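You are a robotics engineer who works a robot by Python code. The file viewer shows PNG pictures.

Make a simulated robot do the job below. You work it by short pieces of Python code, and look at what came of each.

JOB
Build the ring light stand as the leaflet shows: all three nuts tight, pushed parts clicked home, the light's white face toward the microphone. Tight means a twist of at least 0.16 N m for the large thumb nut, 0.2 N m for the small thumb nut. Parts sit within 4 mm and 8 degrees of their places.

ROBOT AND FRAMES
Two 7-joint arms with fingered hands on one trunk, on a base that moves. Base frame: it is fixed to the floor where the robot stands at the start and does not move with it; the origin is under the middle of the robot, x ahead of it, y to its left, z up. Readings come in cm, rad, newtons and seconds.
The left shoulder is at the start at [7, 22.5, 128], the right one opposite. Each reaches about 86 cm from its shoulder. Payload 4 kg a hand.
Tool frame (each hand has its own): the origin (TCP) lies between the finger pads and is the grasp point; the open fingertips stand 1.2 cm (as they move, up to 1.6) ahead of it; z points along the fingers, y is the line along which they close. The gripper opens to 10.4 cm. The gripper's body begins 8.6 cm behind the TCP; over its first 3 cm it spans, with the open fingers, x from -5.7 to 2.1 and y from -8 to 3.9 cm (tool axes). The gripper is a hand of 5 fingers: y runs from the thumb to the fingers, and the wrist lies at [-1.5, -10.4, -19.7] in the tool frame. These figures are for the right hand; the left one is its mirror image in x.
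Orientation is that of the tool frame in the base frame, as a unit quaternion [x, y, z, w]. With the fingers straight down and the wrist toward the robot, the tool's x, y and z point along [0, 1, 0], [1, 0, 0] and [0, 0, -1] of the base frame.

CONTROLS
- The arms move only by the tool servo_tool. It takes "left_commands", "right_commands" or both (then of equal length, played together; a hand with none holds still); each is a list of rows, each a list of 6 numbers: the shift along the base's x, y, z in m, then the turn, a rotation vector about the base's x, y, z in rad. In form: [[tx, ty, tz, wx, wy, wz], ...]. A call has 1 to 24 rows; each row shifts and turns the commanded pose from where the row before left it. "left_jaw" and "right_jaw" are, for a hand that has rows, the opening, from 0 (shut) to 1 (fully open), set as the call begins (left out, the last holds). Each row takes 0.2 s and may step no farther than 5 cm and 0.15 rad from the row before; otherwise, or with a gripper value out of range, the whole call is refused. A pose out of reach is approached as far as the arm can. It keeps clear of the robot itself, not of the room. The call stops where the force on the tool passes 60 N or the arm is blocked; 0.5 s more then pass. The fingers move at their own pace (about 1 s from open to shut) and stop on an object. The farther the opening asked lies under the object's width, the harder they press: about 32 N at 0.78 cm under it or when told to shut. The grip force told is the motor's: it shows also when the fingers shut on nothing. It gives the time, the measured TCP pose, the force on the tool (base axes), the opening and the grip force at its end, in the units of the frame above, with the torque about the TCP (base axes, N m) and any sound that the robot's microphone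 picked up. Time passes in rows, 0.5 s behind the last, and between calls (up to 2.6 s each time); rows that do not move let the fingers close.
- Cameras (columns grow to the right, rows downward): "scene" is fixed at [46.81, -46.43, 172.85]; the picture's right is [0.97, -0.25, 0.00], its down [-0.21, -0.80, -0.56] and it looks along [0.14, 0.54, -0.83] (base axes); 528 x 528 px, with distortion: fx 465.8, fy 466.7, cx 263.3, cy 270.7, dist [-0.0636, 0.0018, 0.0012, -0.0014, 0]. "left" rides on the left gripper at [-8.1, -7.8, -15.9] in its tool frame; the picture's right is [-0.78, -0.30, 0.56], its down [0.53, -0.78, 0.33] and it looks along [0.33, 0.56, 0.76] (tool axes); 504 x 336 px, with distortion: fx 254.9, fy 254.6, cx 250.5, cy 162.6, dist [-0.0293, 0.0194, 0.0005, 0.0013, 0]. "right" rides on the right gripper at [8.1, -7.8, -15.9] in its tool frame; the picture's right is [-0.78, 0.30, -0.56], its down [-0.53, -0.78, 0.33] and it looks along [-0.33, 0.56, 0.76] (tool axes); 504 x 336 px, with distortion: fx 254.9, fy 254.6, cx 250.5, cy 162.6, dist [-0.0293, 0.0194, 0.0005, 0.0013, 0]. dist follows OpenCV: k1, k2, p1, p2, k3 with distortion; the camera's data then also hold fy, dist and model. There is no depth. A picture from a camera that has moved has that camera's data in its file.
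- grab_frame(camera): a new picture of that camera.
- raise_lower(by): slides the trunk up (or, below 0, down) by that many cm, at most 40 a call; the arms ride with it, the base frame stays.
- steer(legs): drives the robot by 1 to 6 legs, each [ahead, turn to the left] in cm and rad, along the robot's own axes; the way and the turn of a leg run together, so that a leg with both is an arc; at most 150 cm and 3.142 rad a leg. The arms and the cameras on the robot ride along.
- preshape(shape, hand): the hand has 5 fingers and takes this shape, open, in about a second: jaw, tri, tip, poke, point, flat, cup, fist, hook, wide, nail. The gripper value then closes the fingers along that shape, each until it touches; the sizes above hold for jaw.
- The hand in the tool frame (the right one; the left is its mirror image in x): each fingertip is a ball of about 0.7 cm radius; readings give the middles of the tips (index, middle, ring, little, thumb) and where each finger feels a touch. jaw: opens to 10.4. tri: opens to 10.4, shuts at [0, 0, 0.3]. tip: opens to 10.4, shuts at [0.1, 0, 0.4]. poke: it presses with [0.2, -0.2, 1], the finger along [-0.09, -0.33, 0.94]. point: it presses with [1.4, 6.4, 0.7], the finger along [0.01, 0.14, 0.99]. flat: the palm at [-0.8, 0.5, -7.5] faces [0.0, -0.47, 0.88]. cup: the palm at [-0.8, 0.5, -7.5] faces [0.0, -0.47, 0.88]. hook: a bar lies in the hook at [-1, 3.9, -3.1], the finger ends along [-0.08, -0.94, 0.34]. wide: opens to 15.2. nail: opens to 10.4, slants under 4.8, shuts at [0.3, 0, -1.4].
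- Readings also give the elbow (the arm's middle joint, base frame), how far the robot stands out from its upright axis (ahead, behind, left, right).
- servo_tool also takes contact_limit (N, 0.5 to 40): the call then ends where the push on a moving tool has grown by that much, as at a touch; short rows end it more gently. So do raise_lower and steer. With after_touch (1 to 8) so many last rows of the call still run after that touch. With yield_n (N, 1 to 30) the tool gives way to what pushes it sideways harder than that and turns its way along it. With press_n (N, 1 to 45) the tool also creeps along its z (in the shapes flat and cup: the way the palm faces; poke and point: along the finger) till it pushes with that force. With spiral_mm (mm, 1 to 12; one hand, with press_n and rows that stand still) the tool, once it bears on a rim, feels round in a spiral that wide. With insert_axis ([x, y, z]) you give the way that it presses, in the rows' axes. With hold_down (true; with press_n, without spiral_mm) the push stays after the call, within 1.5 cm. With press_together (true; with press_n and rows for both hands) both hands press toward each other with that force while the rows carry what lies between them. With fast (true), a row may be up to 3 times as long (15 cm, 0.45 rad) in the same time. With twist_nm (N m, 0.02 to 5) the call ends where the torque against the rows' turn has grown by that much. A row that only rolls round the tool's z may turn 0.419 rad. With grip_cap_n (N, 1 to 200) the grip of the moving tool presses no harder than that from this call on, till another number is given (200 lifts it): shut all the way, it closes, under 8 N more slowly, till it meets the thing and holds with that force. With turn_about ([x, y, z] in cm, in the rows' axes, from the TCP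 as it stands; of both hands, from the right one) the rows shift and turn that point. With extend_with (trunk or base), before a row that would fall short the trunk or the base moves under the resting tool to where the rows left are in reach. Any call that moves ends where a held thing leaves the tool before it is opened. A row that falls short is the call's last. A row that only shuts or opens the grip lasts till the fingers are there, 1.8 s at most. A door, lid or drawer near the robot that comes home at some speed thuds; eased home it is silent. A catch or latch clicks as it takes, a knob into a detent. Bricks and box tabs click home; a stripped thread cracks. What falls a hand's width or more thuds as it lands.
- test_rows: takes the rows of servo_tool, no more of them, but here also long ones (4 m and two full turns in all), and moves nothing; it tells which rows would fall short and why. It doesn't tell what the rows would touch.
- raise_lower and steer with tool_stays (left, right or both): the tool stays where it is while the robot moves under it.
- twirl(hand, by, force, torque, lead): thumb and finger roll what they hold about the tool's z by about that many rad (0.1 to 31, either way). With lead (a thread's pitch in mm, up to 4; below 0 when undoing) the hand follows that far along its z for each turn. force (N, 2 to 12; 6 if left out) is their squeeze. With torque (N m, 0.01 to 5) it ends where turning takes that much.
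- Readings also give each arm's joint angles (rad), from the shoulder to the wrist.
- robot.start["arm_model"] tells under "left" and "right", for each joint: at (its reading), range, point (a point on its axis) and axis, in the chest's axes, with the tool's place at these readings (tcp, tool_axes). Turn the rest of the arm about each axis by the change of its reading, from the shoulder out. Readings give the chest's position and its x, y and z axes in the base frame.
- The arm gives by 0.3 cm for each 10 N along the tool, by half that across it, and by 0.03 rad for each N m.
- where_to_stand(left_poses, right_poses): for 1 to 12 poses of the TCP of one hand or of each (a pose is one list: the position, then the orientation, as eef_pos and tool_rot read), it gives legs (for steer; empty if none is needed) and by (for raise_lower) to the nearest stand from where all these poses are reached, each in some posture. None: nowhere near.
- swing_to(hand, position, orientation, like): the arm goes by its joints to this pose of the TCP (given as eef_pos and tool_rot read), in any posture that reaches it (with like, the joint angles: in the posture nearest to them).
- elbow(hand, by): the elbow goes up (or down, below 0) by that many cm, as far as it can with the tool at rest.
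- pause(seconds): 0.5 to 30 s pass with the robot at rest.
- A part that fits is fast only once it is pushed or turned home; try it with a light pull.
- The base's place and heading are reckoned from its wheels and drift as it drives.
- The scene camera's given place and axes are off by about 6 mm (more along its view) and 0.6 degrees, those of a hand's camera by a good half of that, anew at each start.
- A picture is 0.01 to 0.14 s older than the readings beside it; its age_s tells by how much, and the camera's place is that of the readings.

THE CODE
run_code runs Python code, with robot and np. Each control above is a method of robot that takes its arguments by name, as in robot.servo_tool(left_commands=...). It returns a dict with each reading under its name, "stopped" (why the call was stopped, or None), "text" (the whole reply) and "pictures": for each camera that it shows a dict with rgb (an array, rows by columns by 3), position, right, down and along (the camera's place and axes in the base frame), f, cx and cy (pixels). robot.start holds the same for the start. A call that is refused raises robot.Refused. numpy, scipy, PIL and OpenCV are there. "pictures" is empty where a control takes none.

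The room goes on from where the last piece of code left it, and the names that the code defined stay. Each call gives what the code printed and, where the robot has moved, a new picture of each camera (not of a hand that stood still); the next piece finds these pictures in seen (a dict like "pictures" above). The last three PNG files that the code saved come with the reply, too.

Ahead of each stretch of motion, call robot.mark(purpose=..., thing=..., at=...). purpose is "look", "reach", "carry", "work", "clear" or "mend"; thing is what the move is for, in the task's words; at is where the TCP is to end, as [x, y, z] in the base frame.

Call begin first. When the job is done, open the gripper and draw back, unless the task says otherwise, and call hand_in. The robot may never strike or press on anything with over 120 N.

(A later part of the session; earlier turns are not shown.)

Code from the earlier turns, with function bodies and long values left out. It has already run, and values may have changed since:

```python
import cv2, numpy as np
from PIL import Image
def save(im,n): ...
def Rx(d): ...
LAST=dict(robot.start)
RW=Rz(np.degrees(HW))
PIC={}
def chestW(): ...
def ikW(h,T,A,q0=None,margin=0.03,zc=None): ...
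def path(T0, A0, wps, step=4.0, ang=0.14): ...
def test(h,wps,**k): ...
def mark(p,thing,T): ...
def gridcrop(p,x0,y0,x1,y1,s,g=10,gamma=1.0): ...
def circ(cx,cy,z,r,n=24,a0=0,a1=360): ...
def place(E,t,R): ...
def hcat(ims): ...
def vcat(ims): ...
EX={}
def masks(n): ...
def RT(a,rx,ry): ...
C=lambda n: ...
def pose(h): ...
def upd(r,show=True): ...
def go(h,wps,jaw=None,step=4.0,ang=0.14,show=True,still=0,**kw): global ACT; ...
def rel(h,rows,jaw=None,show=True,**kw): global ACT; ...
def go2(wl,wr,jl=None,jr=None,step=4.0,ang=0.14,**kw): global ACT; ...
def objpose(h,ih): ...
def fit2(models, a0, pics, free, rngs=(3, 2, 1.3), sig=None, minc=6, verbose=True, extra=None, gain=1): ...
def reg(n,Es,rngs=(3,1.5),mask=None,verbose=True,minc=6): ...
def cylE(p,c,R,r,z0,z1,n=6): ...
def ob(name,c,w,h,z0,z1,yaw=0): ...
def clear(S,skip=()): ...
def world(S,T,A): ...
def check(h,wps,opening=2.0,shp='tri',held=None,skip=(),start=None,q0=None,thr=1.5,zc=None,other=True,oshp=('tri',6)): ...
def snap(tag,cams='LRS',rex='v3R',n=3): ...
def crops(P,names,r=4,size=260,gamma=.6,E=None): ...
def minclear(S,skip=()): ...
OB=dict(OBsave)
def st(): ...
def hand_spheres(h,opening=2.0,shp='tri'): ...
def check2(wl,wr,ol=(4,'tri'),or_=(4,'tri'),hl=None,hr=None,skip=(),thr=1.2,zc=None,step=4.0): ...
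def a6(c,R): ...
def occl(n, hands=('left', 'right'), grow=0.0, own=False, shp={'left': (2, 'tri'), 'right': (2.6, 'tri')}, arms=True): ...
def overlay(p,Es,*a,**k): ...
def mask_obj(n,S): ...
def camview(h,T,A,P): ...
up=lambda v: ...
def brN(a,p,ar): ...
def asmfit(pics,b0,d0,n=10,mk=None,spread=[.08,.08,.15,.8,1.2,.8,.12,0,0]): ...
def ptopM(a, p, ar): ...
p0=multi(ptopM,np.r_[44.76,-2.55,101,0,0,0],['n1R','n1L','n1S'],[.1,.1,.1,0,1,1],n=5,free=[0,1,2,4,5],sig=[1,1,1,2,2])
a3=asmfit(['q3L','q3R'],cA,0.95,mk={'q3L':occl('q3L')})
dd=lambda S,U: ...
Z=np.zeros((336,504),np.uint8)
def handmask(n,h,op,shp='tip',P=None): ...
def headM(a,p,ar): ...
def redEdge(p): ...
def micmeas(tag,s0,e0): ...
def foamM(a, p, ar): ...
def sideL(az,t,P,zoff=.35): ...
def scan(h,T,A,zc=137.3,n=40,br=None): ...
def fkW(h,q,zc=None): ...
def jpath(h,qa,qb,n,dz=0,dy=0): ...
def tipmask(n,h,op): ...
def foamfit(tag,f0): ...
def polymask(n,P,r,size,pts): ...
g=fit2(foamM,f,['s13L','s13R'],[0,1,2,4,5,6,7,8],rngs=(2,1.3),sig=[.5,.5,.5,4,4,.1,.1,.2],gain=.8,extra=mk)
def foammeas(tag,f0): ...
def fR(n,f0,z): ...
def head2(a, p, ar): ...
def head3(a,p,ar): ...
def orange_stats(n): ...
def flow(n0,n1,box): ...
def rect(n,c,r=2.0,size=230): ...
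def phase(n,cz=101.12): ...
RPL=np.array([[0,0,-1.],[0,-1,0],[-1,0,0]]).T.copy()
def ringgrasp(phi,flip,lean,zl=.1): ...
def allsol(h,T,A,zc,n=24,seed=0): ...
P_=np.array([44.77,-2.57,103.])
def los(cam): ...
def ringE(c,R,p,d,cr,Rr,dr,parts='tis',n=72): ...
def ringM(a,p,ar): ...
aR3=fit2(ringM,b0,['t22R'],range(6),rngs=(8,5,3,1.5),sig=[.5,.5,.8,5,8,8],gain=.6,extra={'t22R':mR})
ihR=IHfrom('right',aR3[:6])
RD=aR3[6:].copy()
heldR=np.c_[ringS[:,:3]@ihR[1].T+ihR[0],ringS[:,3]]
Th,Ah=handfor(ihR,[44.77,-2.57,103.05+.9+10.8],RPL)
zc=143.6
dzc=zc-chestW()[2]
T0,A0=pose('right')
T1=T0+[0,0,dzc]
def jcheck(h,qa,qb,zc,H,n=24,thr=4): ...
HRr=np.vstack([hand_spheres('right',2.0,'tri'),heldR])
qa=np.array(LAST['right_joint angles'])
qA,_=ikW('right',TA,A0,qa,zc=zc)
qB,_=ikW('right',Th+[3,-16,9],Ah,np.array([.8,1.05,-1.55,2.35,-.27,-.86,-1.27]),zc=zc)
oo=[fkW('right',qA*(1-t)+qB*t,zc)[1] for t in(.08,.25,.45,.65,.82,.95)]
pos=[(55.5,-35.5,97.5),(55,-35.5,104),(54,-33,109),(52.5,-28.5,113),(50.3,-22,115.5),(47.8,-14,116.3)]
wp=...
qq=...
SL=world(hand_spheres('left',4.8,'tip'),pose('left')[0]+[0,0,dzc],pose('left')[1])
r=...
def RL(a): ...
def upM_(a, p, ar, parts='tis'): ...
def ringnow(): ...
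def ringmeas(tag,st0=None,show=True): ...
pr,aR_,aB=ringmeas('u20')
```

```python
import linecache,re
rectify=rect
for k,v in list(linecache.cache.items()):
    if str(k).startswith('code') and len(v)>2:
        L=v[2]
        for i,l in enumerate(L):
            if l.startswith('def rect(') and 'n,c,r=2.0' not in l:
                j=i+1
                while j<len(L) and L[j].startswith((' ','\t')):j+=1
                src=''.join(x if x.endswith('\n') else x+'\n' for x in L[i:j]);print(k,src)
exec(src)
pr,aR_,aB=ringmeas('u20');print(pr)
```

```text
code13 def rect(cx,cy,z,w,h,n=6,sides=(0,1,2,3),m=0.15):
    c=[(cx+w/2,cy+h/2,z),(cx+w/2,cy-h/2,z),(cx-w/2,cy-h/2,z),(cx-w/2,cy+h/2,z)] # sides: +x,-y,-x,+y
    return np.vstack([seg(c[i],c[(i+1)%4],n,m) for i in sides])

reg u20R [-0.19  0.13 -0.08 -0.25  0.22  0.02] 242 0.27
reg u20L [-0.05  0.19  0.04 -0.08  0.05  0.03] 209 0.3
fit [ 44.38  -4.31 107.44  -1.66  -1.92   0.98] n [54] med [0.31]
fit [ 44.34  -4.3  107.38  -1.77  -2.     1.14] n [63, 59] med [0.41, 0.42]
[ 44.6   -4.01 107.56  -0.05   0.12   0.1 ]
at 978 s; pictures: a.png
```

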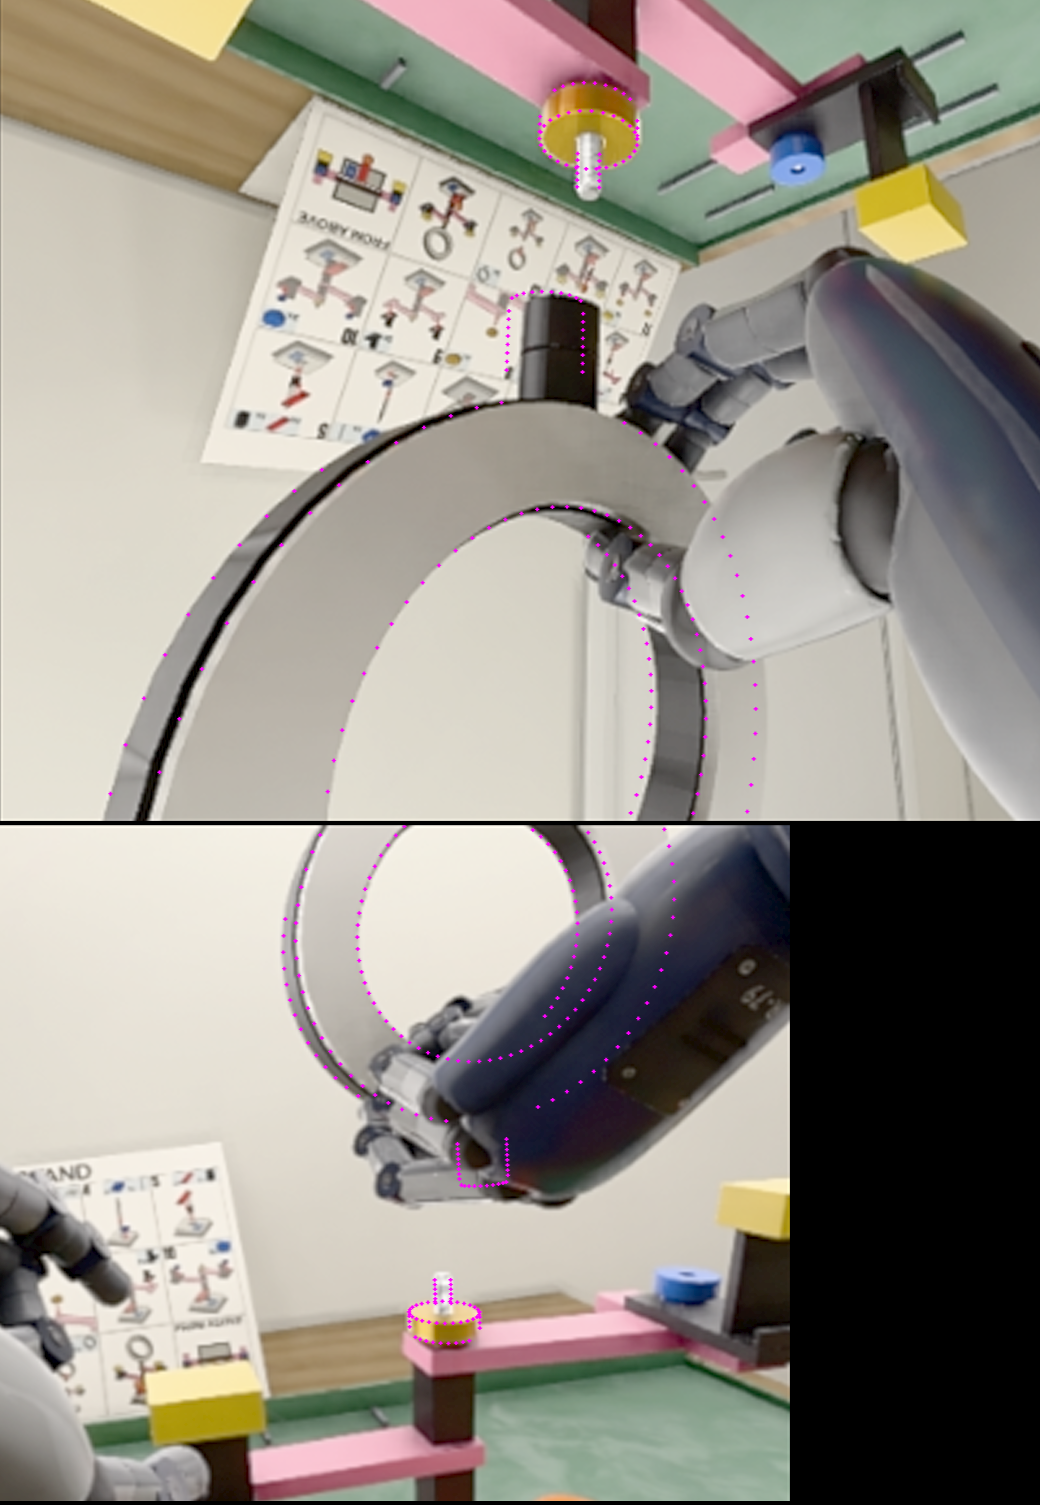

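```python
def camR(p):return np.c_[p['right'],p['down'],p['along']]
p_=C('t22R');Rt=RT(*aR3[3:6]);icR=(camR(p_).T@(aR3[:3]+Rt@[RD[4],0,RD[6]]-p_['position']),camR(p_).T@Rt)
def ringcam(n):
    p=C(n);return a6(p['position']+camR(p)@icR[0],camR(p)@icR[1]@RPL.T)
def stubE(a,p,ar):
    R=RT(*a[3:6]);v=p['position']-ar[:3];az=np.degrees(np.arctan2(v[1],v[0]))-ar[3]
    return np.vstack([cylE(p,a[:3],R,a[6],.15,2.3,10),place(circ(0,0,0,a[6],10,az-60,az+72),a[:3],R)])
def studM(a,p,ar):
    # nut and stud, origin on the nut's top
    v=p['position']-ar[:3];az=np.degrees(np.arctan2(v[1],v[0]));R=RT(0,a[4],a[5])
    return np.vstack([ptopM(a,p,ar),cylE(p,a[:3],R,.35,.4,1.75,8)])
def ringmeas(tag,keep=False):
    rS=world(heldR,*pose('right'));n=tag+'R'
    mR=(handmask(n,'right',2.6,'tri')|masks(n)).astype(np.uint8);mL=occl(tag+'L',shp={'left':(2,'tip'),'right':(2.2,'tri')})
    EX[n]=np.zeros(6);reg(n,[ptopM(p0,C(n),p0)]*3+[brN(a3[:6],C(n),a3[:6])]+st(),rngs=(4,2,1.2),mask=mR|mask_obj(n,rS[-3:]))
    s0=np.r_[ringcam(n),1.04];mS=mask_obj(n,np.array([[*s0[:2],s0[2]+z,1.15] for z in(1.,1.6)]))
    s1=fit2(stubE,s0,[n],[0,1,2,6],rngs=(2,1.2),sig=[.08,.08,.1,.05],gain=.6,extra={n:Z})
    pt=fit2(studM,p0,[n],[0,1,2],rngs=(2,1.2),sig=[.08,.08,.08],gain=.8,extra={n:mS})
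    d=s1[:3]-pt[:3];v=pt[:3]-C(n)['position'];v[2]=0;v/=np.linalg.norm(v)
    print('in-hand',s0.round(2),'stub-stud',d.round(2),'along %.2f lateral %.2f'%(d@v,d@np.cross([0,0,1],v)),'v',v.round(2))
    save(hcat([crops((s1[:3]+pt[:3])/2+[0,0,.5],[n],r=4.6,size=690,E=lambda p:[stubE(s1,p,s1),studM(pt,p,pt)]),crops(s1[:3]+[0,0,6],[tag+'L'],r=12,size=690,E=lambda p:[upM_(s0,p,s0),studM(p0,p,p0)])]),'a.png');return s1,pt
s1,pt=ringmeas('u20');print(ringnow())
```

```text
reg u20R [-0.19  0.13 -0.08 -0.25  0.21  0.03] 243 0.27
fit [ 44.24  -3.84 107.43  -0.07  -0.02   0.26   1.04] n [30] med [0.17]
fit [ 44.79  -2.56 101.09   0.    -1.1    0.12] n [70] med [0.28]
in-hand [ 44.31  -3.91 107.49  -0.07  -0.02   0.26   1.04] stub-stud [-0.55 -1.29  6.34] along -1.25 lateral -0.62 v [0.76 0.65 0.  ]
[ 44.6   -4.01 107.56  -0.05   0.12   0.1 ]
at 978 s; pictures: a.png
```

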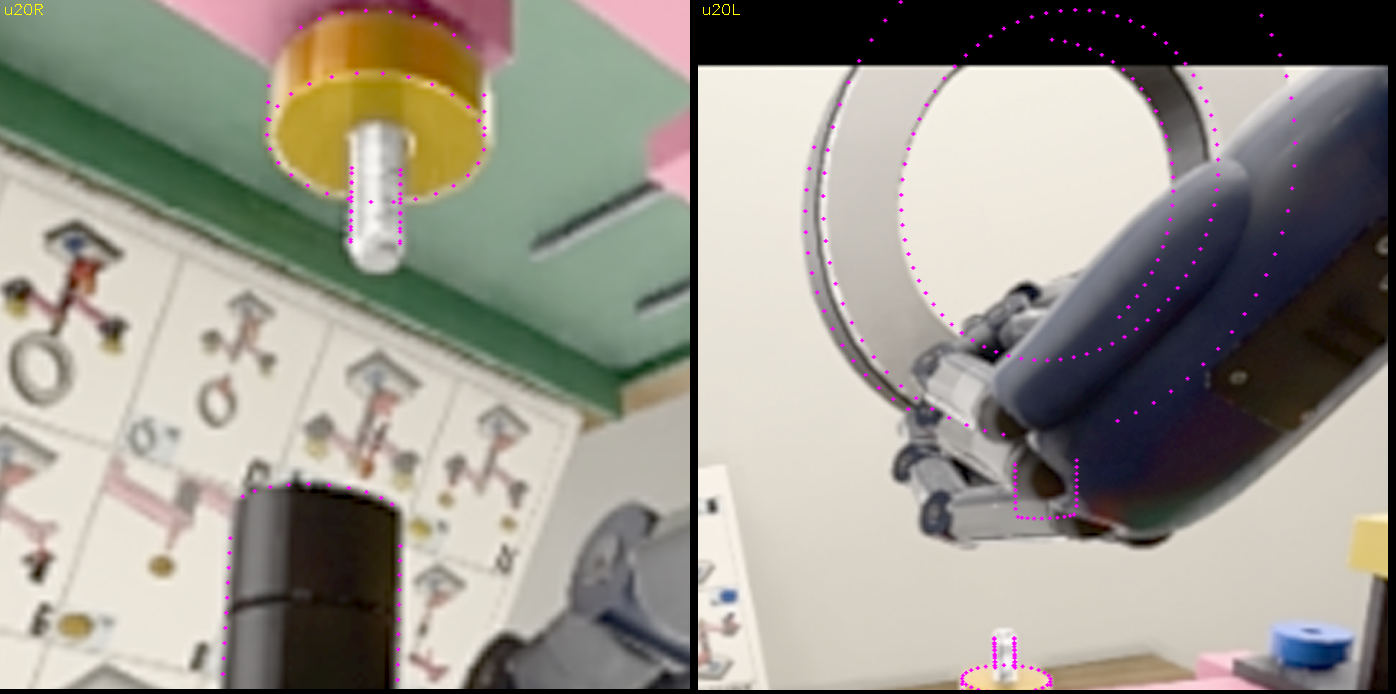

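```python
T=pose('right')[0];d=np.array([.5,1.27,-3.75])
mark('carry','ring light',T+d)
r=rel('right',[[.25,.65,-1.0],[.2,.5,-1.1],[.05,.12,-.9],[0,0,-.5],[0,0,-.25]],contact_limit=3)
snap('u21','LR',rex=None,n=8);EX['u21L']=EX['u20L'].copy()
s1,pt=ringmeas('u21');print(ringnow())
```

```text
t 980.7 stopped: None | chest z 143.61
  right [ 44.8    0.15 108.63] y [-0.    0.44 -0.9 ] z [0.97 0.22 0.11] F [ 0.13  0.06 -1.3 ] M [ 0.05 -0.01 -0.02] w 1.91 g 21.9 
    q [ 1.11  0.42 -2.14  2.08 -0.38 -1.28 -0.79]
  > right_touch: [[0.91, 1.22, 0.34], [-0.88, 1.23, 0.3], -, -, [0.1, -1.25, 0.27]]
  > right joints allow a turn about the tool's z of: [3.665, -1.396]
reg u21R [ 0.11 -0.1  -0.1  -0.28  0.26  0.12] 224 0.34
fit [ 45.07  -2.82 103.61   0.03  -0.03   0.32   1.03] n [30] med [0.15]
fit [ 44.73  -2.58 101.14   0.    -1.1    0.12] n [65] med [0.36]
in-hand [ 45.14  -2.88 103.67   0.03  -0.03   0.32   1.04] stub-stud [ 0.35 -0.23  2.46] along 0.11 lateral -0.40 v [0.76 0.65 0.  ]
[ 45.11  -2.77 103.82  -0.05   0.16   0.11]
at 981 s; pictures: scene, right, a.png
```

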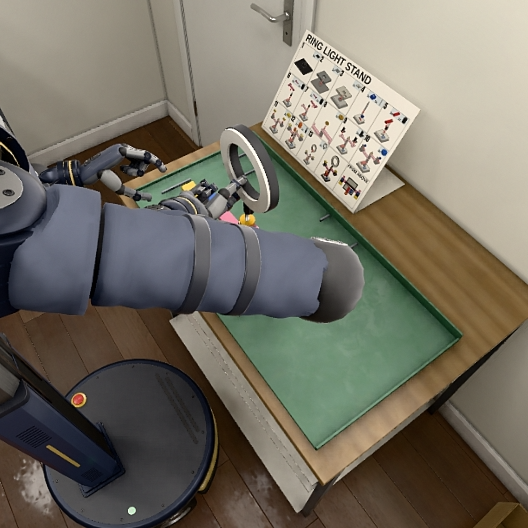

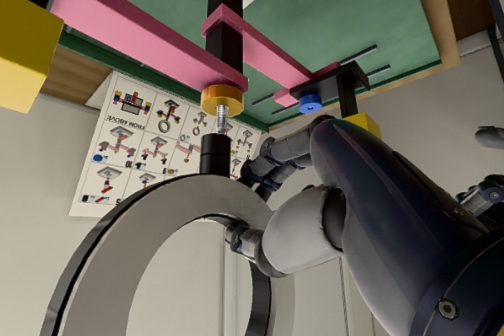

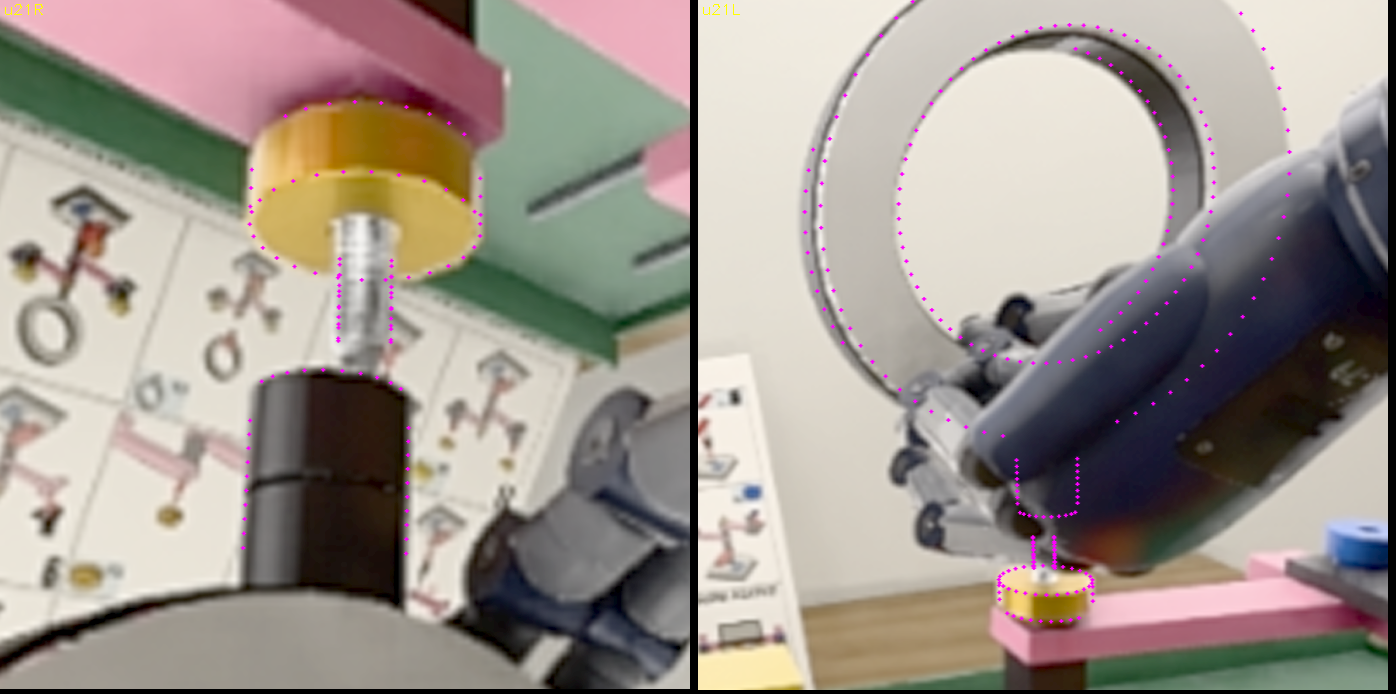

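```python
save(hcat([gridcrop(C('u21L'),300,0,470,170,4.0,gamma=1.0),gridcrop(C('u21R'),40,150,300,336,2.7,gamma=.8)]),'a.png')
save(hcat([gridcrop(C('r0L'),360,180,500,290,5.0,gamma=.7),gridcrop(C('s13L'),380,140,504,250,5.0,gamma=.7)]),'b.png')
```

```text
at 981 s; pictures: a.png, b.png
```

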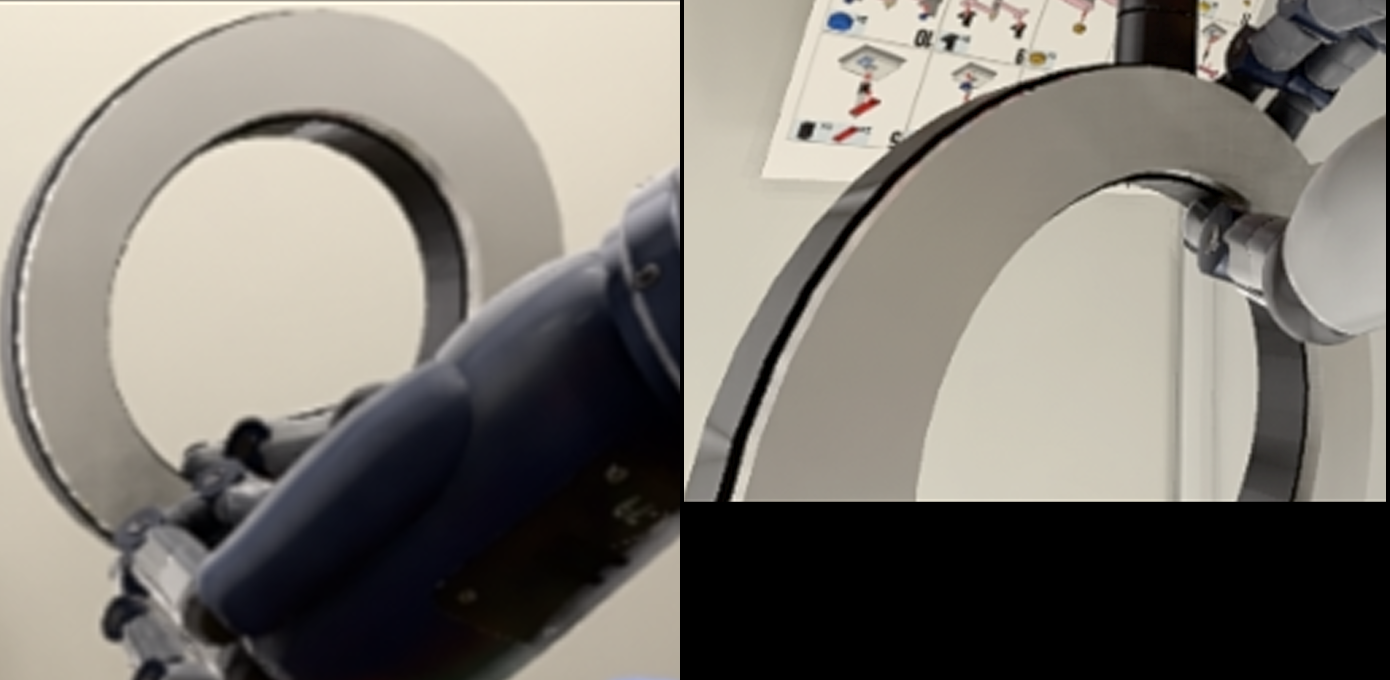

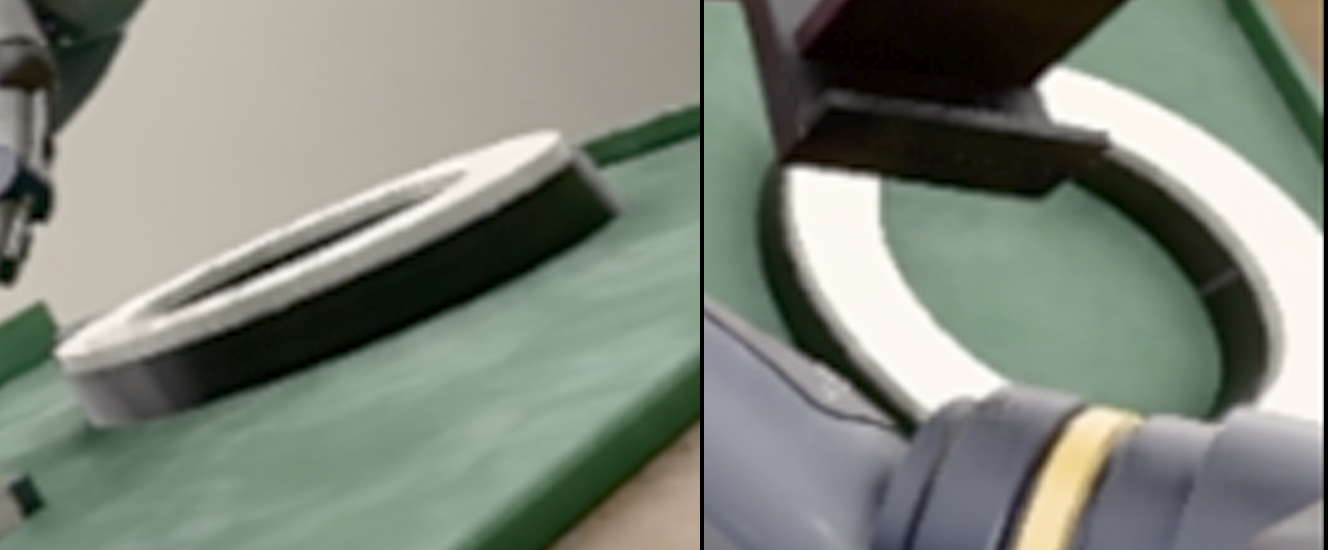

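```python
def ringS_(a,p,ar,stub=True):
    # a: stub end, yaw, rx, ry, r1 white outer, r2 white inner, r3 body outer, r4 body inner, stub radius, stub length
    R=RL(a);Rr=RL(ar);c=a[:3]-R@[a[11],0,.03];cr=ar[:3]-Rr@[ar[11],0,.03];v=Rr.T@(p['position']-cr)
    th=np.linspace(0,2*np.pi,90,endpoint=False);er=np.c_[np.cos(th),np.sin(th)];tg_=np.c_[-np.sin(th),np.cos(th),0*th];rad=er@v[:2];aw=np.abs(np.degrees(np.arctan2(er[:,1],er[:,0])))>13
    C_=lambda r,z,k:np.c_[r*er[k],np.full(k.sum(),z),tg_[k]];h=v[2]
    E=np.vstack([C_(a[6],1.03,(rad<7.87-.55*h)&aw),C_(a[7],1.03,rad>5.33+.5*h),C_(a[8],-1.03,(rad>8.1+.15*h)&aw),C_(a[9],-1.03,rad<5.15-.2*h)])
    E=[place(E,c,R)]
    if np.linalg.norm(p['position']-cr)<26:E+=[stubE(np.r_[a[:6],a[10]],p,np.r_[ar[:6],ar[10]])]*2
    return np.vstack(E)
def ringfit(tag,s1,dims,free=range(12)):
    mR=(handmask(tag+'R','right',2.6,'tri')|masks(tag+'R')).astype(np.uint8);mL=occl(tag+'L',shp={'left':(2,'tip'),'right':(2.2,'tri')})
    sg=np.array([.3,.3,.3,1.5,1,1,.15,.15,.15,.15,.05,.2]);free=list(free)
    a=fit2(ringS_,np.r_[s1[:6],dims],[tag+'R',tag+'L'],free,rngs=(3,2,1.3),sig=sg[free],gain=.8,minc=4,extra={tag+'R':mR,tag+'L':mL})
    save(vcat([overlay(C(tag+k),[ringS_(a,C(tag+k),a),ptopM(p0,C(tag+k),p0)],s_,box=b,gamma=.8) for k,b,s_ in(('R',(20,60,340,336),2.4),('L',(280,0,490,220),3.2))]),'a.png');return a
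mL=occl('u21L',shp={'left':(2,'tip'),'right':(2.2,'tri')});reg('u21L',[ptopM(p0,C('u21L'),p0)]*4+[brN(a3[:6],C('u21L'),a3[:6])]+st(),rngs=(2,1.2),mask=mL)
rf=ringfit('u21',s1+[0,.1,0,0,0,0,0],[7.85,5.35,8.1,5.15,1.04,10.8])
ptL=fit2(ptopM,p0,['u20L'],[0,1,2],rngs=(2,1.2),sig=[.05,.1,.1],gain=.8)
print(rf[:3]-pt[:3])
```

```text
reg u21L [-0.08  0.16  0.02  0.01 -0.02  0.  ] 213 0.28
fit [ 45.21  -2.69 103.54  -0.72   0.82  -0.05   7.86   5.35   8.     5.19   1.05  10.79] n [89, 63] med [0.11, 0.12]
fit [ 44.76  -2.57 101.11   0.    -1.1    0.12] n [50] med [0.31]
[ 0.48 -0.1   2.4 ]
at 981 s; pictures: a.png
```

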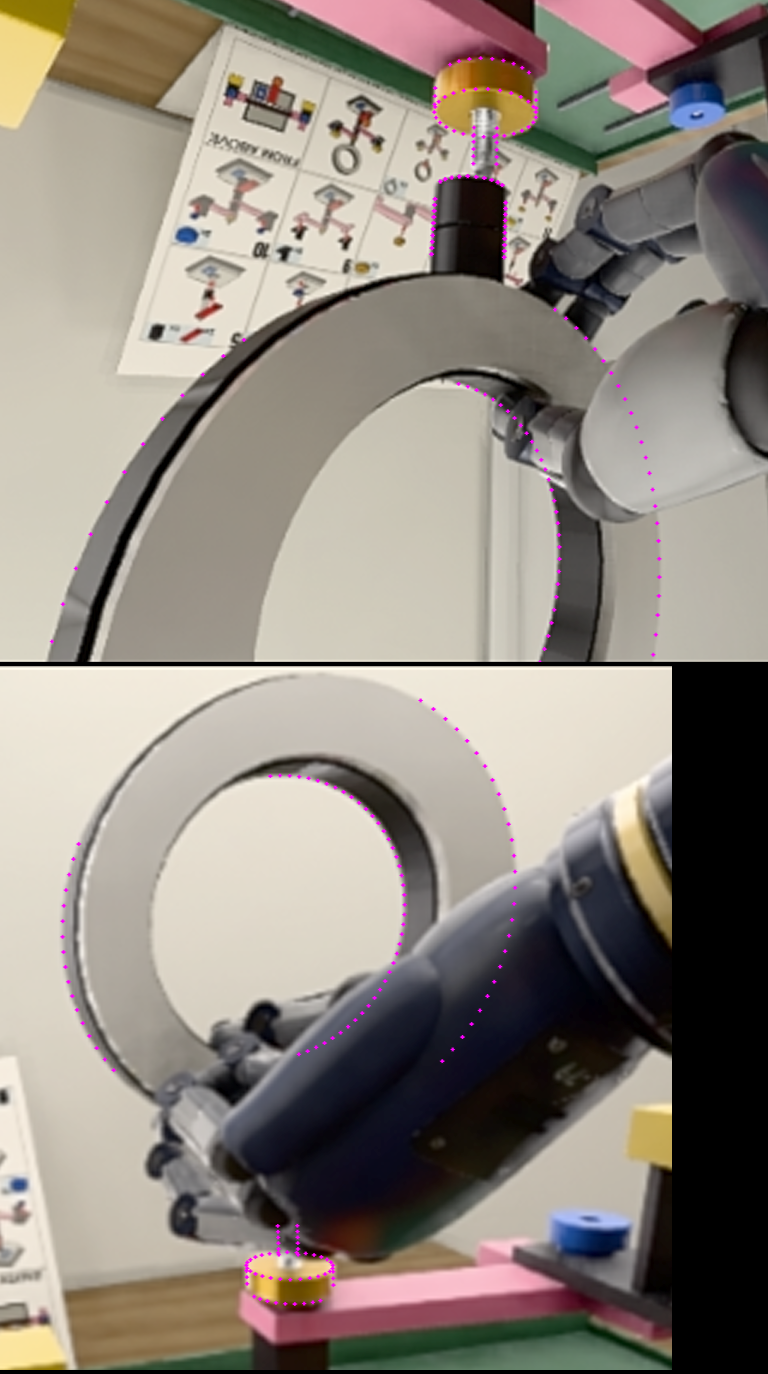

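```python
T=pose('right')[0];d=np.array([-.43,.16,-.22]);w=np.radians([-.8,0,.5])
r=rel('right',[[*(d/2),*(w/2)]]*2,turn_about=rf[:3]-T,contact_limit=3)
snap('u22','LR',rex=None,n=8);EX['u22L']=EX['u21L'].copy()
s1,pt=ringmeas('u22');im1=np.array(Image.open('a.png')) if 'Image' in globals() else None
rf2=ringfit('u22',np.r_[s1[:3]+[.1,.1,-.05],rf[3:6]+[.5,-.8,0]],rf[6:],free=range(6));print(rf2[:3]-pt[:3])
save(crops((s1[:3]+pt[:3])/2+[0,0,.5],['u22R'],r=3.2,size=690,E=lambda p:[stubE(s1,p,s1),studM(pt,p,pt)]),'b.png')
```

```text
t 981.4 stopped: None | chest z 143.61
  right [ 44.4    0.32 108.41] y [-0.01  0.43 -0.9 ] z [0.97 0.23 0.1 ] F [-0.64 -0.3  -1.4 ] M [ 0.05 -0.02  0.04] w 1.91 g 21.3 
    q [ 1.11  0.41 -2.15  2.08 -0.38 -1.29 -0.81]
  > right_touch: [[0.97, 1.31, 0.38], [-0.94, 1.24, 0.35], -, -, [0.09, -1.26, 0.27]]
  > right joints allow a turn about the tool's z of: [3.665, -1.396]
reg u22R [ 0.02 -0.02 -0.16 -0.14  0.24  0.2 ] 222 0.32
fit [ 44.58  -2.57 103.36   0.61  -0.6    0.26   1.03] n [30] med [0.21]
fit [ 44.76  -2.58 101.12   0.    -1.1    0.12] n [65] med [0.32]
in-hand [ 44.65  -2.63 103.43   0.61  -0.6    0.26   1.04] stub-stud [-0.18  0.02  2.24] along -0.13 lateral 0.12 v [0.78 0.63 0.  ]
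fit [ 44.72  -2.43 103.3   -0.4    0.32  -0.35   7.86   5.35   8.     5.19   1.05  10.79] n [89, 63] med [0.17, 0.11]
[-0.04  0.15  2.18]
at 981 s; pictures: scene, right, a.png, b.png
```

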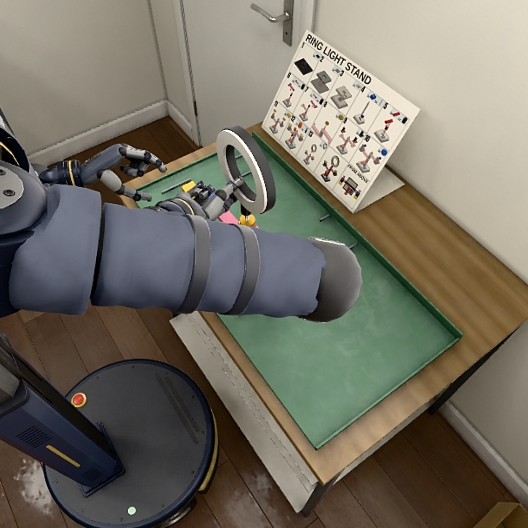

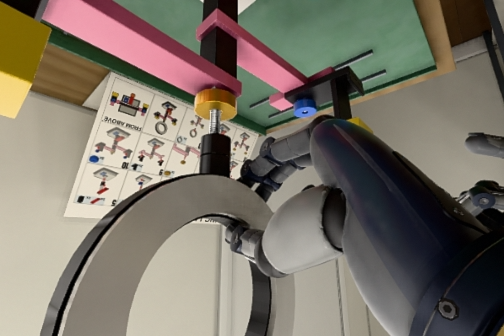

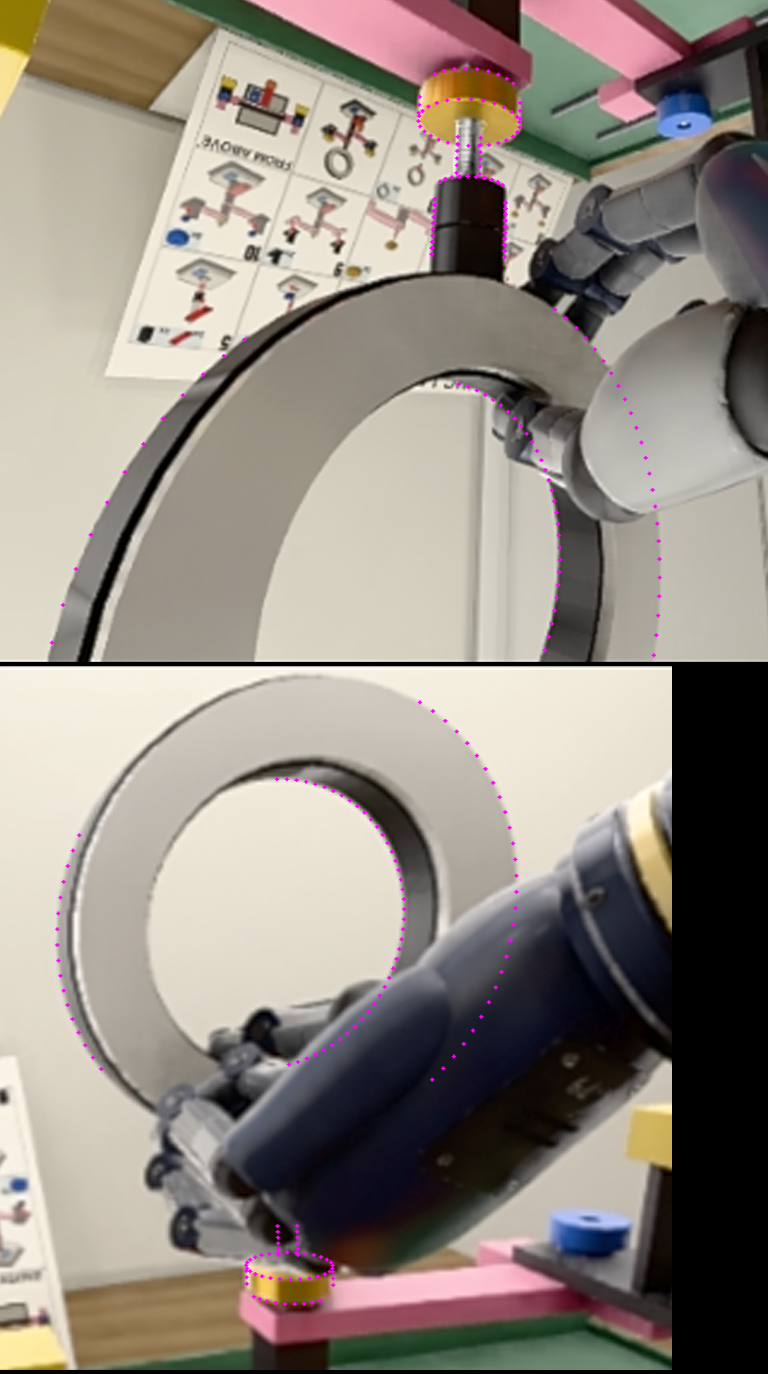

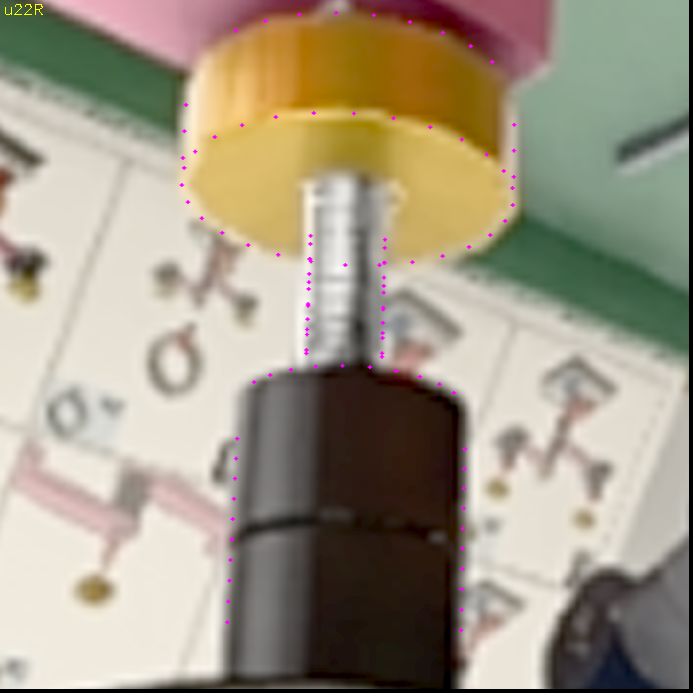

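```python
mark('work','ring light',pose('right')[0]+[.05,-.09,-1.6])
r=rel('right',[[.05,-.09,-.05]]+[[0,0,-.12]]*3+[[0,0,-.2]]*8,contact_limit=3);print(r.get('heard'))
snap('u23','LR',rex=None,n=6);EX['u23L']=EX['u21L'].copy()
s1,pt=ringmeas('u23')
```

```text
t 984.3 stopped: stopped in row 12 (right hand): the force on the tool changed by as much as was asked; the commanded pose now lies on the row's line, as far along as the tool got | chest z 143.54
  right [ 44.45   0.25 106.69] y [-0.01  0.43 -0.9 ] z [0.97 0.23 0.1 ] F [-0.03 -0.09 -1.9 ] M [ 0.03  0.02 -0.01] w 1.91 g 22.0 
    q [ 1.09  0.4  -2.17  2.04 -0.41 -1.28 -0.77]
  > right_touch: [[0.87, 1.34, 0.42], [-0.91, 1.31, 0.26], -, -, [0.01, -1.26, 0.38]]
  > right joints allow a turn about the tool's z of: [3.491, -1.396]
  > heard: snap
  > stopped in row 12 (right hand): the force on the tool changed by as much as was asked; the commanded pose now lies on the row's line, as far along as the tool got
snap
reg u23R [-0.07 -0.08 -0.16 -0.03 -0.01  0.04] 134 0.36
fit [ 44.6   -2.74 101.76   0.39  -0.46   0.18   1.04] n [29] med [0.06]
fit [ 44.79  -2.54 101.1    0.    -1.1    0.12] n [32] med [0.26]
in-hand [ 44.68  -2.82 101.8    0.39  -0.46   0.18   1.04] stub-stud [-0.19 -0.21  0.66] along -0.28 lateral -0.04 v [0.77 0.63 0.  ]
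at 984 s; pictures: scene, right, a.png
```

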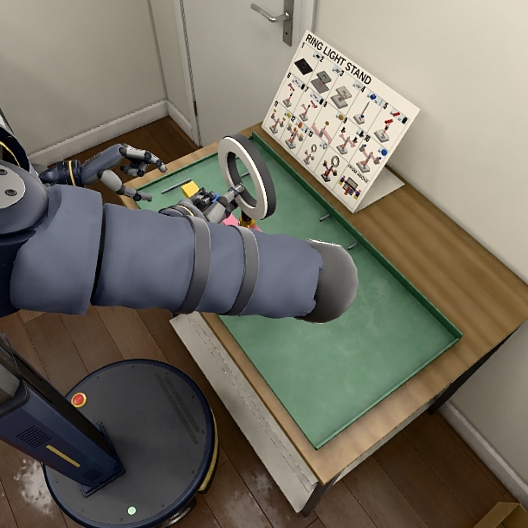

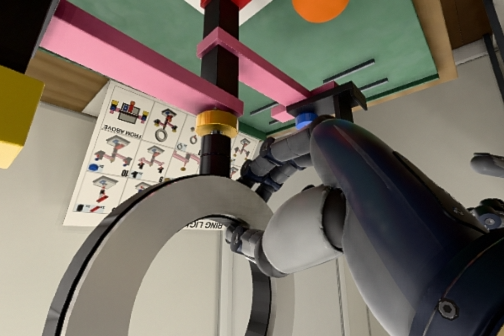

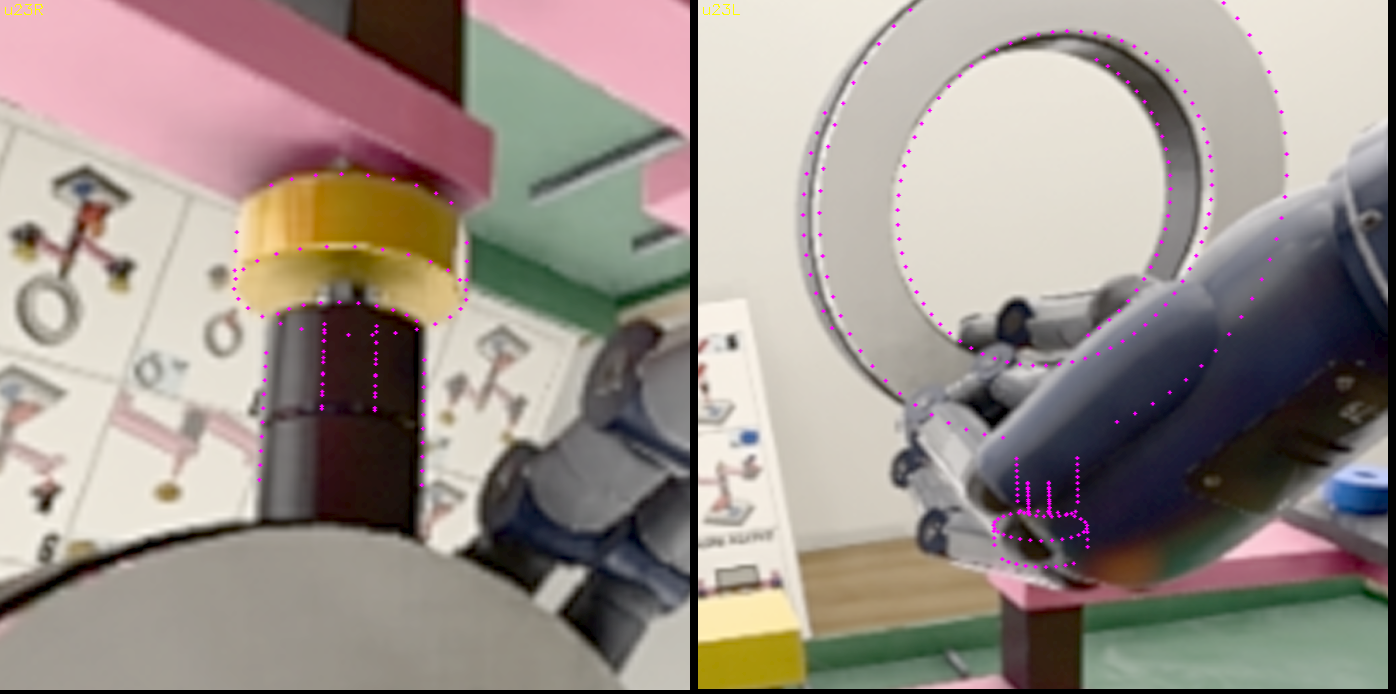

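```python
r=robot.pause(seconds=0.5);ACT=set();upd(r,False);F0=RW.T@np.array(LAST['right_mean force']);print(F0)
mark('work','ring light',pose('right')[0]+[0,0,.12])
if F0[2]>-2.2:
    r=rel('right',[[0,0,.025]]*4+[[0,0,0]]*3,contact_limit=2.0);print(r.get('heard'))
    r=robot.pause(seconds=0.5);ACT=set();upd(r,False);print(RW.T@np.array(LAST['right_mean force']),r.get('heard'))
```

```text
[-0.24 -0.03 -3.19]
at 985 s; pictures: scene
```

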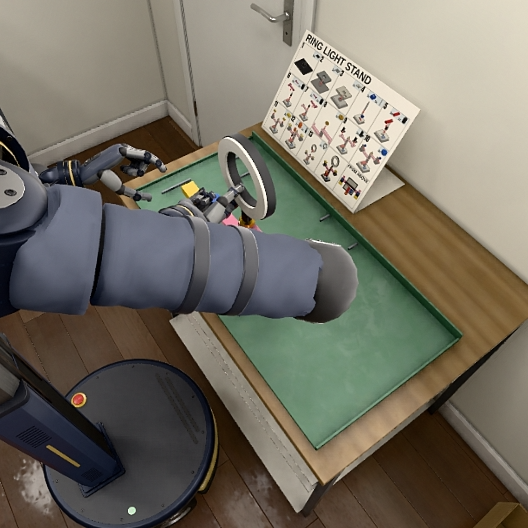

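```python
T,A=pose('right');TL,AL=pose('left')
cR=np.array([44.77,-2.52,101.72+10.79])
for i,t in enumerate(np.linspace(0,2*np.pi,36,endpoint=False)):
    c_=cR+6.6*np.array([0,np.cos(t),np.sin(t)]);OB['rg%d'%i]=(c_,np.array([1.03,1.4,.62]),Rx(np.degrees(t)))
ob('rstub',(44.77,-2.55),2.0,2.0,101.7,104.6)
wr=[(T+[-2.2,-.2,0],A,1.1),(T+[-7,-1.5,1],A,2.5),(np.array([30,-8,111]),A)]
wl=[(TL+[-4.5,3,2.5],AL)]
q=check('right',wr,3.8,'tri',thr=2.0,oshp=('tip',4.8))
check2(wl,wr[2:],(4.8,'tip'),(3.8,'tri'),thr=0)
r=test('right',wr);r=test('left',wl)
print(minclear if False else sorted([(round(v[0],1),k) for k,v in clear(world(hand_spheres('right',3.8,'tri'),*wr[-1][:2]),('mat',)).items()])[:2],sorted([(round(v[0],1),k) for k,v in clear(world(hand_spheres('left',4.8,'tip'),*wl[-1][:2]),('mat',)).items()])[:2])
```

```text
right n 12 ik err 0.00 q [ 0.95  0.57 -2.44  2.44 -0.78 -1.65 -0.86] margin 0.07 j 4 other arm 7.4 elbow [ 29.45 -39.45 125.7 ]
    nutL 1.9 at 0 [0.9, 3.4, -1.7]
    rg26 1.8 at 0 [-0.0, -2.9, -0.4]
    rg27 1.3 at 0 [-0.0, -2.6, 0.3]
    rg28 0.5 at 1 [0.9, 2.4, 0.4]
    rg29 0.2 at 0 [0.9, 2.4, 0.4]
    rg30 0.2 at 0 [-0.9, 2.4, 0.4]
    rg31 0.4 at 0 [-0.9, 2.4, 0.4]
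    rg32 1.2 at 0 [-0.0, -2.6, 0.3]
    rg33 1.8 at 0 [-0.0, -2.6, 0.3]
    rstub 1.3 at 1 [0.9, 2.4, 0.4]
n 5 between (np.float64(9.5), 0)
  left err 0.00 q [-0.65  0.99 -0.75  2.21  1.28  0.88 -0.45] elbow [ -3.  49. 127.]
  right err 0.00 q [ 0.94  0.58 -2.43  2.44 -0.79 -1.64 -0.87] elbow [ 29. -40. 126.]
every row is in reach
right fingertips at the last pose, as now bent (base frame): [[48.4, 3.0, 109.2], [47.5, 4.3, 109.9], [41.2, 0.9, 111.8], [40.1, 1.4, 112.4], [48.4, 2.2, 112.7]]
every row is in reach
left fingertips at the last pose, as now bent (base frame): [[40.6, 25.7, 109.9], [34.4, 26.4, 110.0], [33.5, 28.0, 109.4], [32.8, 29.0, 109.1], [36.6, 23.1, 105.8]]
[(9.5, 'clipR'), (11.2, 'brBu')] [(11.0, 'clipL'), (12.6, 'brAu')]
at 985 s; pictures: scene
```

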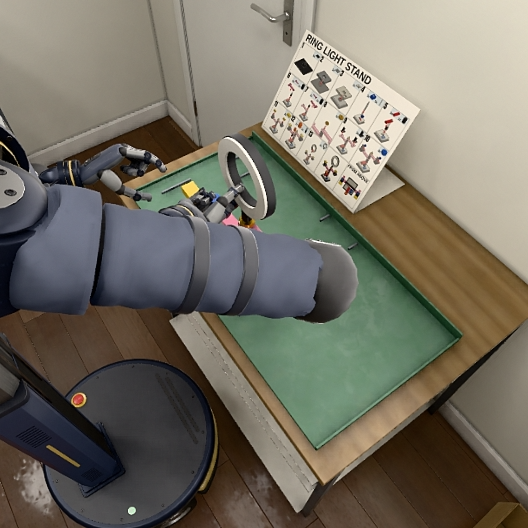

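```python
mark('clear','ring light',wr[-1][0])
r=rel('right',[[0,0,-.08],[0,0,0],[0,0,0]],jaw=4.4/10.4);print(r.get('heard'))
if LAST['right_gripper_width']<3.6:
    r=robot.pause(seconds=0.5);ACT=set();upd(r,False);print(LAST['right_gripper_width'],r.get('heard'))
T,A=pose('right')
r=go('right',[(T+[-3,-.3,0],A,1.0)],contact_limit=3,show=False);print(r['stopped'],r.get('heard'))
if not r['stopped']:
    r=go2(wl,wr[1:],step=2.5);print(r.get('heard'))
snap('z20','LRS',rex=None,n=6);EX['z20L']=np.zeros(6);EX['z20R']=np.zeros(6)
```

```text
t 986.5 stopped: None | chest z 143.54
  right [ 44.45   0.25 106.64] y [-0.01  0.43 -0.9 ] z [0.97 0.23 0.1 ] F [ 0.25 -0.2   0.2 ] M [0.   0.01 0.01] w 4.37 g 0.0 
    q [ 1.09  0.4  -2.17  2.03 -0.41 -1.28 -0.77]
  > left_mean force: [-0.02, 0.16, 0.15]
  > right_mean force: [-0.33, -0.1, 0.17]
  > right joints allow a turn about the tool's z of: [3.491, -1.396]
None
None None
t 989.9 stopped: None | chest z 143.68
  left [ 28.33  15.69 108.06] y [0.73 0.18 0.66] z [ 0.64 -0.53 -0.56] F [ 0.48  0.15 -0.3 ] M [-0.04 -0.01  0.04] w 4.84 g 0.1 
    q [-0.66  1.   -0.74  2.21  1.28  0.88 -0.44]
  right [ 29.97  -7.99 111.05] y [-0.01  0.43 -0.9 ] z [0.97 0.23 0.1 ] F [-0.5   0.39  0.5 ] M [-0.03  0.01  0.03] w 4.37 g 0.0 
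    q [ 0.74  0.73 -2.21  2.45 -0.85 -1.47 -1.03]
  > left joints allow a turn about the tool's z of: [2.967, -1.222]
  > right joints allow a turn about the tool's z of: [3.84, -1.92]
None
at 990 s; pictures: scene, right, left
```

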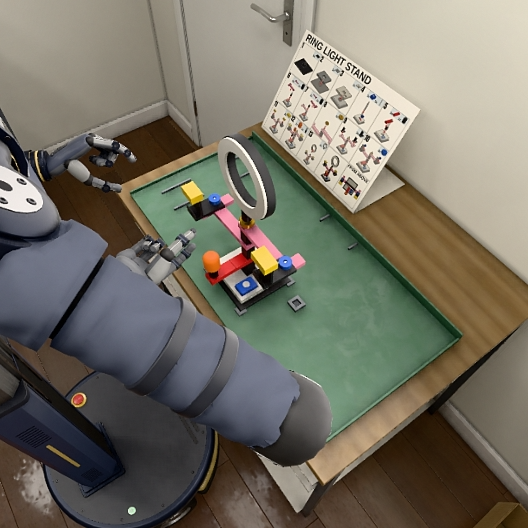

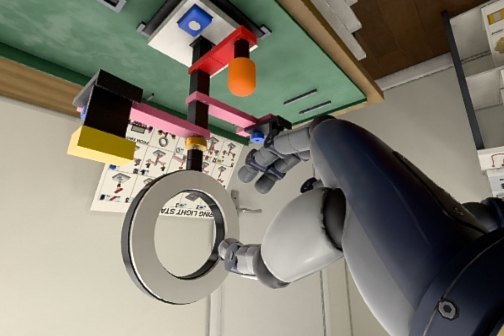

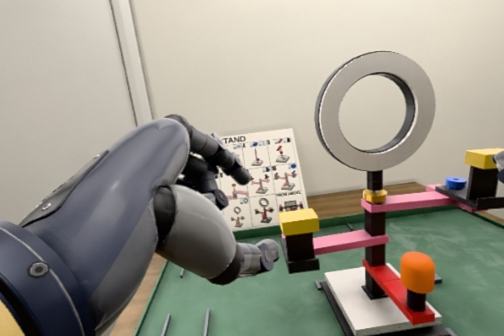

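```python
mR=(handmask('z20R','right',4.4,'tri')|masks('z20R')).astype(np.uint8);mL=occl('z20L',shp={'left':(2,'tip'),'right':(4.4,'tri')})
reg('z20R',st()+[ptopM(p0,C('z20R'),p0)],rngs=(3,2,1.2),mask=mR);reg('z20L',st()+[ptopM(p0,C('z20L'),p0)],rngs=(3,2,1.2),mask=mL)
mk={'z20R':mR,'z20L':mL};pics=['z20R','z20L']
def nutOnly(a,p,ar):
    R=RT(0,a[4],a[5]);v=p['position']-ar[:3];az=np.degrees(np.arctan2(v[1],v[0]))
    return np.vstack([place(circ(0,0,0,1.57,9,az-60,az+60),a[:3],R),place(circ(0,0,-1,1.57,9,az-60,az+60),a[:3],R),cylE(p,a[:3],R,1.57,-.85,-.15,4)])
pn=fit2(nutOnly,p0,pics,[0,1,2],rngs=(2,1.2),sig=[.3,.3,.3],gain=.8,extra=mk)
rf=fit2(ringS_,np.r_[44.77,-2.54,101.72,0,0,0,rf2[6:]],pics,range(6),rngs=(4,2.5,1.3),sig=[.3,.3,.3,4,3,3],gain=.8,minc=4,extra=mk)
ff=fit2(foamM,np.r_[35.72,-2.78,92.6,0,0,0,g[6:]],pics,[0,1,2,4,5],rngs=(4,2.5,1.3),sig=[.5,.5,.5,3,3],gain=.8,extra=mk)
aL=asmfit(['z20L'],a3[:6],1.17,mk=mk)
im=cv2.resize(PIC['z20L']['rgb'][30:336,260:504],None,fx=2.4,fy=2.4,interpolation=cv2.INTER_CUBIC)
im2=cv2.resize(PIC['z20R']['rgb'][::-1,::-1][20:336,190:460],None,fx=2.3,fy=2.3,interpolation=cv2.INTER_CUBIC)
save(hcat([im,im2]),'a.png')
s2=PIC['s2R']['rgb'];save(hcat([crops([83.5,3.5,86],['s2R'],r=8,size=690),cv2.resize(PIC['z20S']['rgb'][120:330,165:330],None,fx=3.3,fy=3.3,interpolation=cv2.INTER_CUBIC)]),'b.png')
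```

```text
reg z20R [-0.14 -0.04 -0.03  0.08  0.1  -0.03] 93 0.21
reg z20L [-0.07  0.12  0.07  0.01  0.01  0.09] 91 0.21
fit [ 44.81  -2.51 101.11   0.    -1.1    0.12] n [26, 26] med [0.41, 0.35]
fit [ 44.74  -2.55 101.71  -0.5    0.22   0.26   7.86   5.35   8.     5.19   1.05  10.79] n [90, 91] med [0.09, 0.07]
fit [35.68 -2.79 92.61  0.   -0.92 -0.38  1.68  3.76  1.13  0.02] n [40, 40] med [0.11, 0.16]
['z20L'] 90.4 [43.9   9.7  94.76 85.5  -1.99 -1.43  0.92  0.03  0.01]
['z20L'] 89.7 [43.92  9.73 94.75 85.79 -1.88 -1.46  0.92  0.02  0.  ]
at 990 s; pictures: a.png, b.png
```

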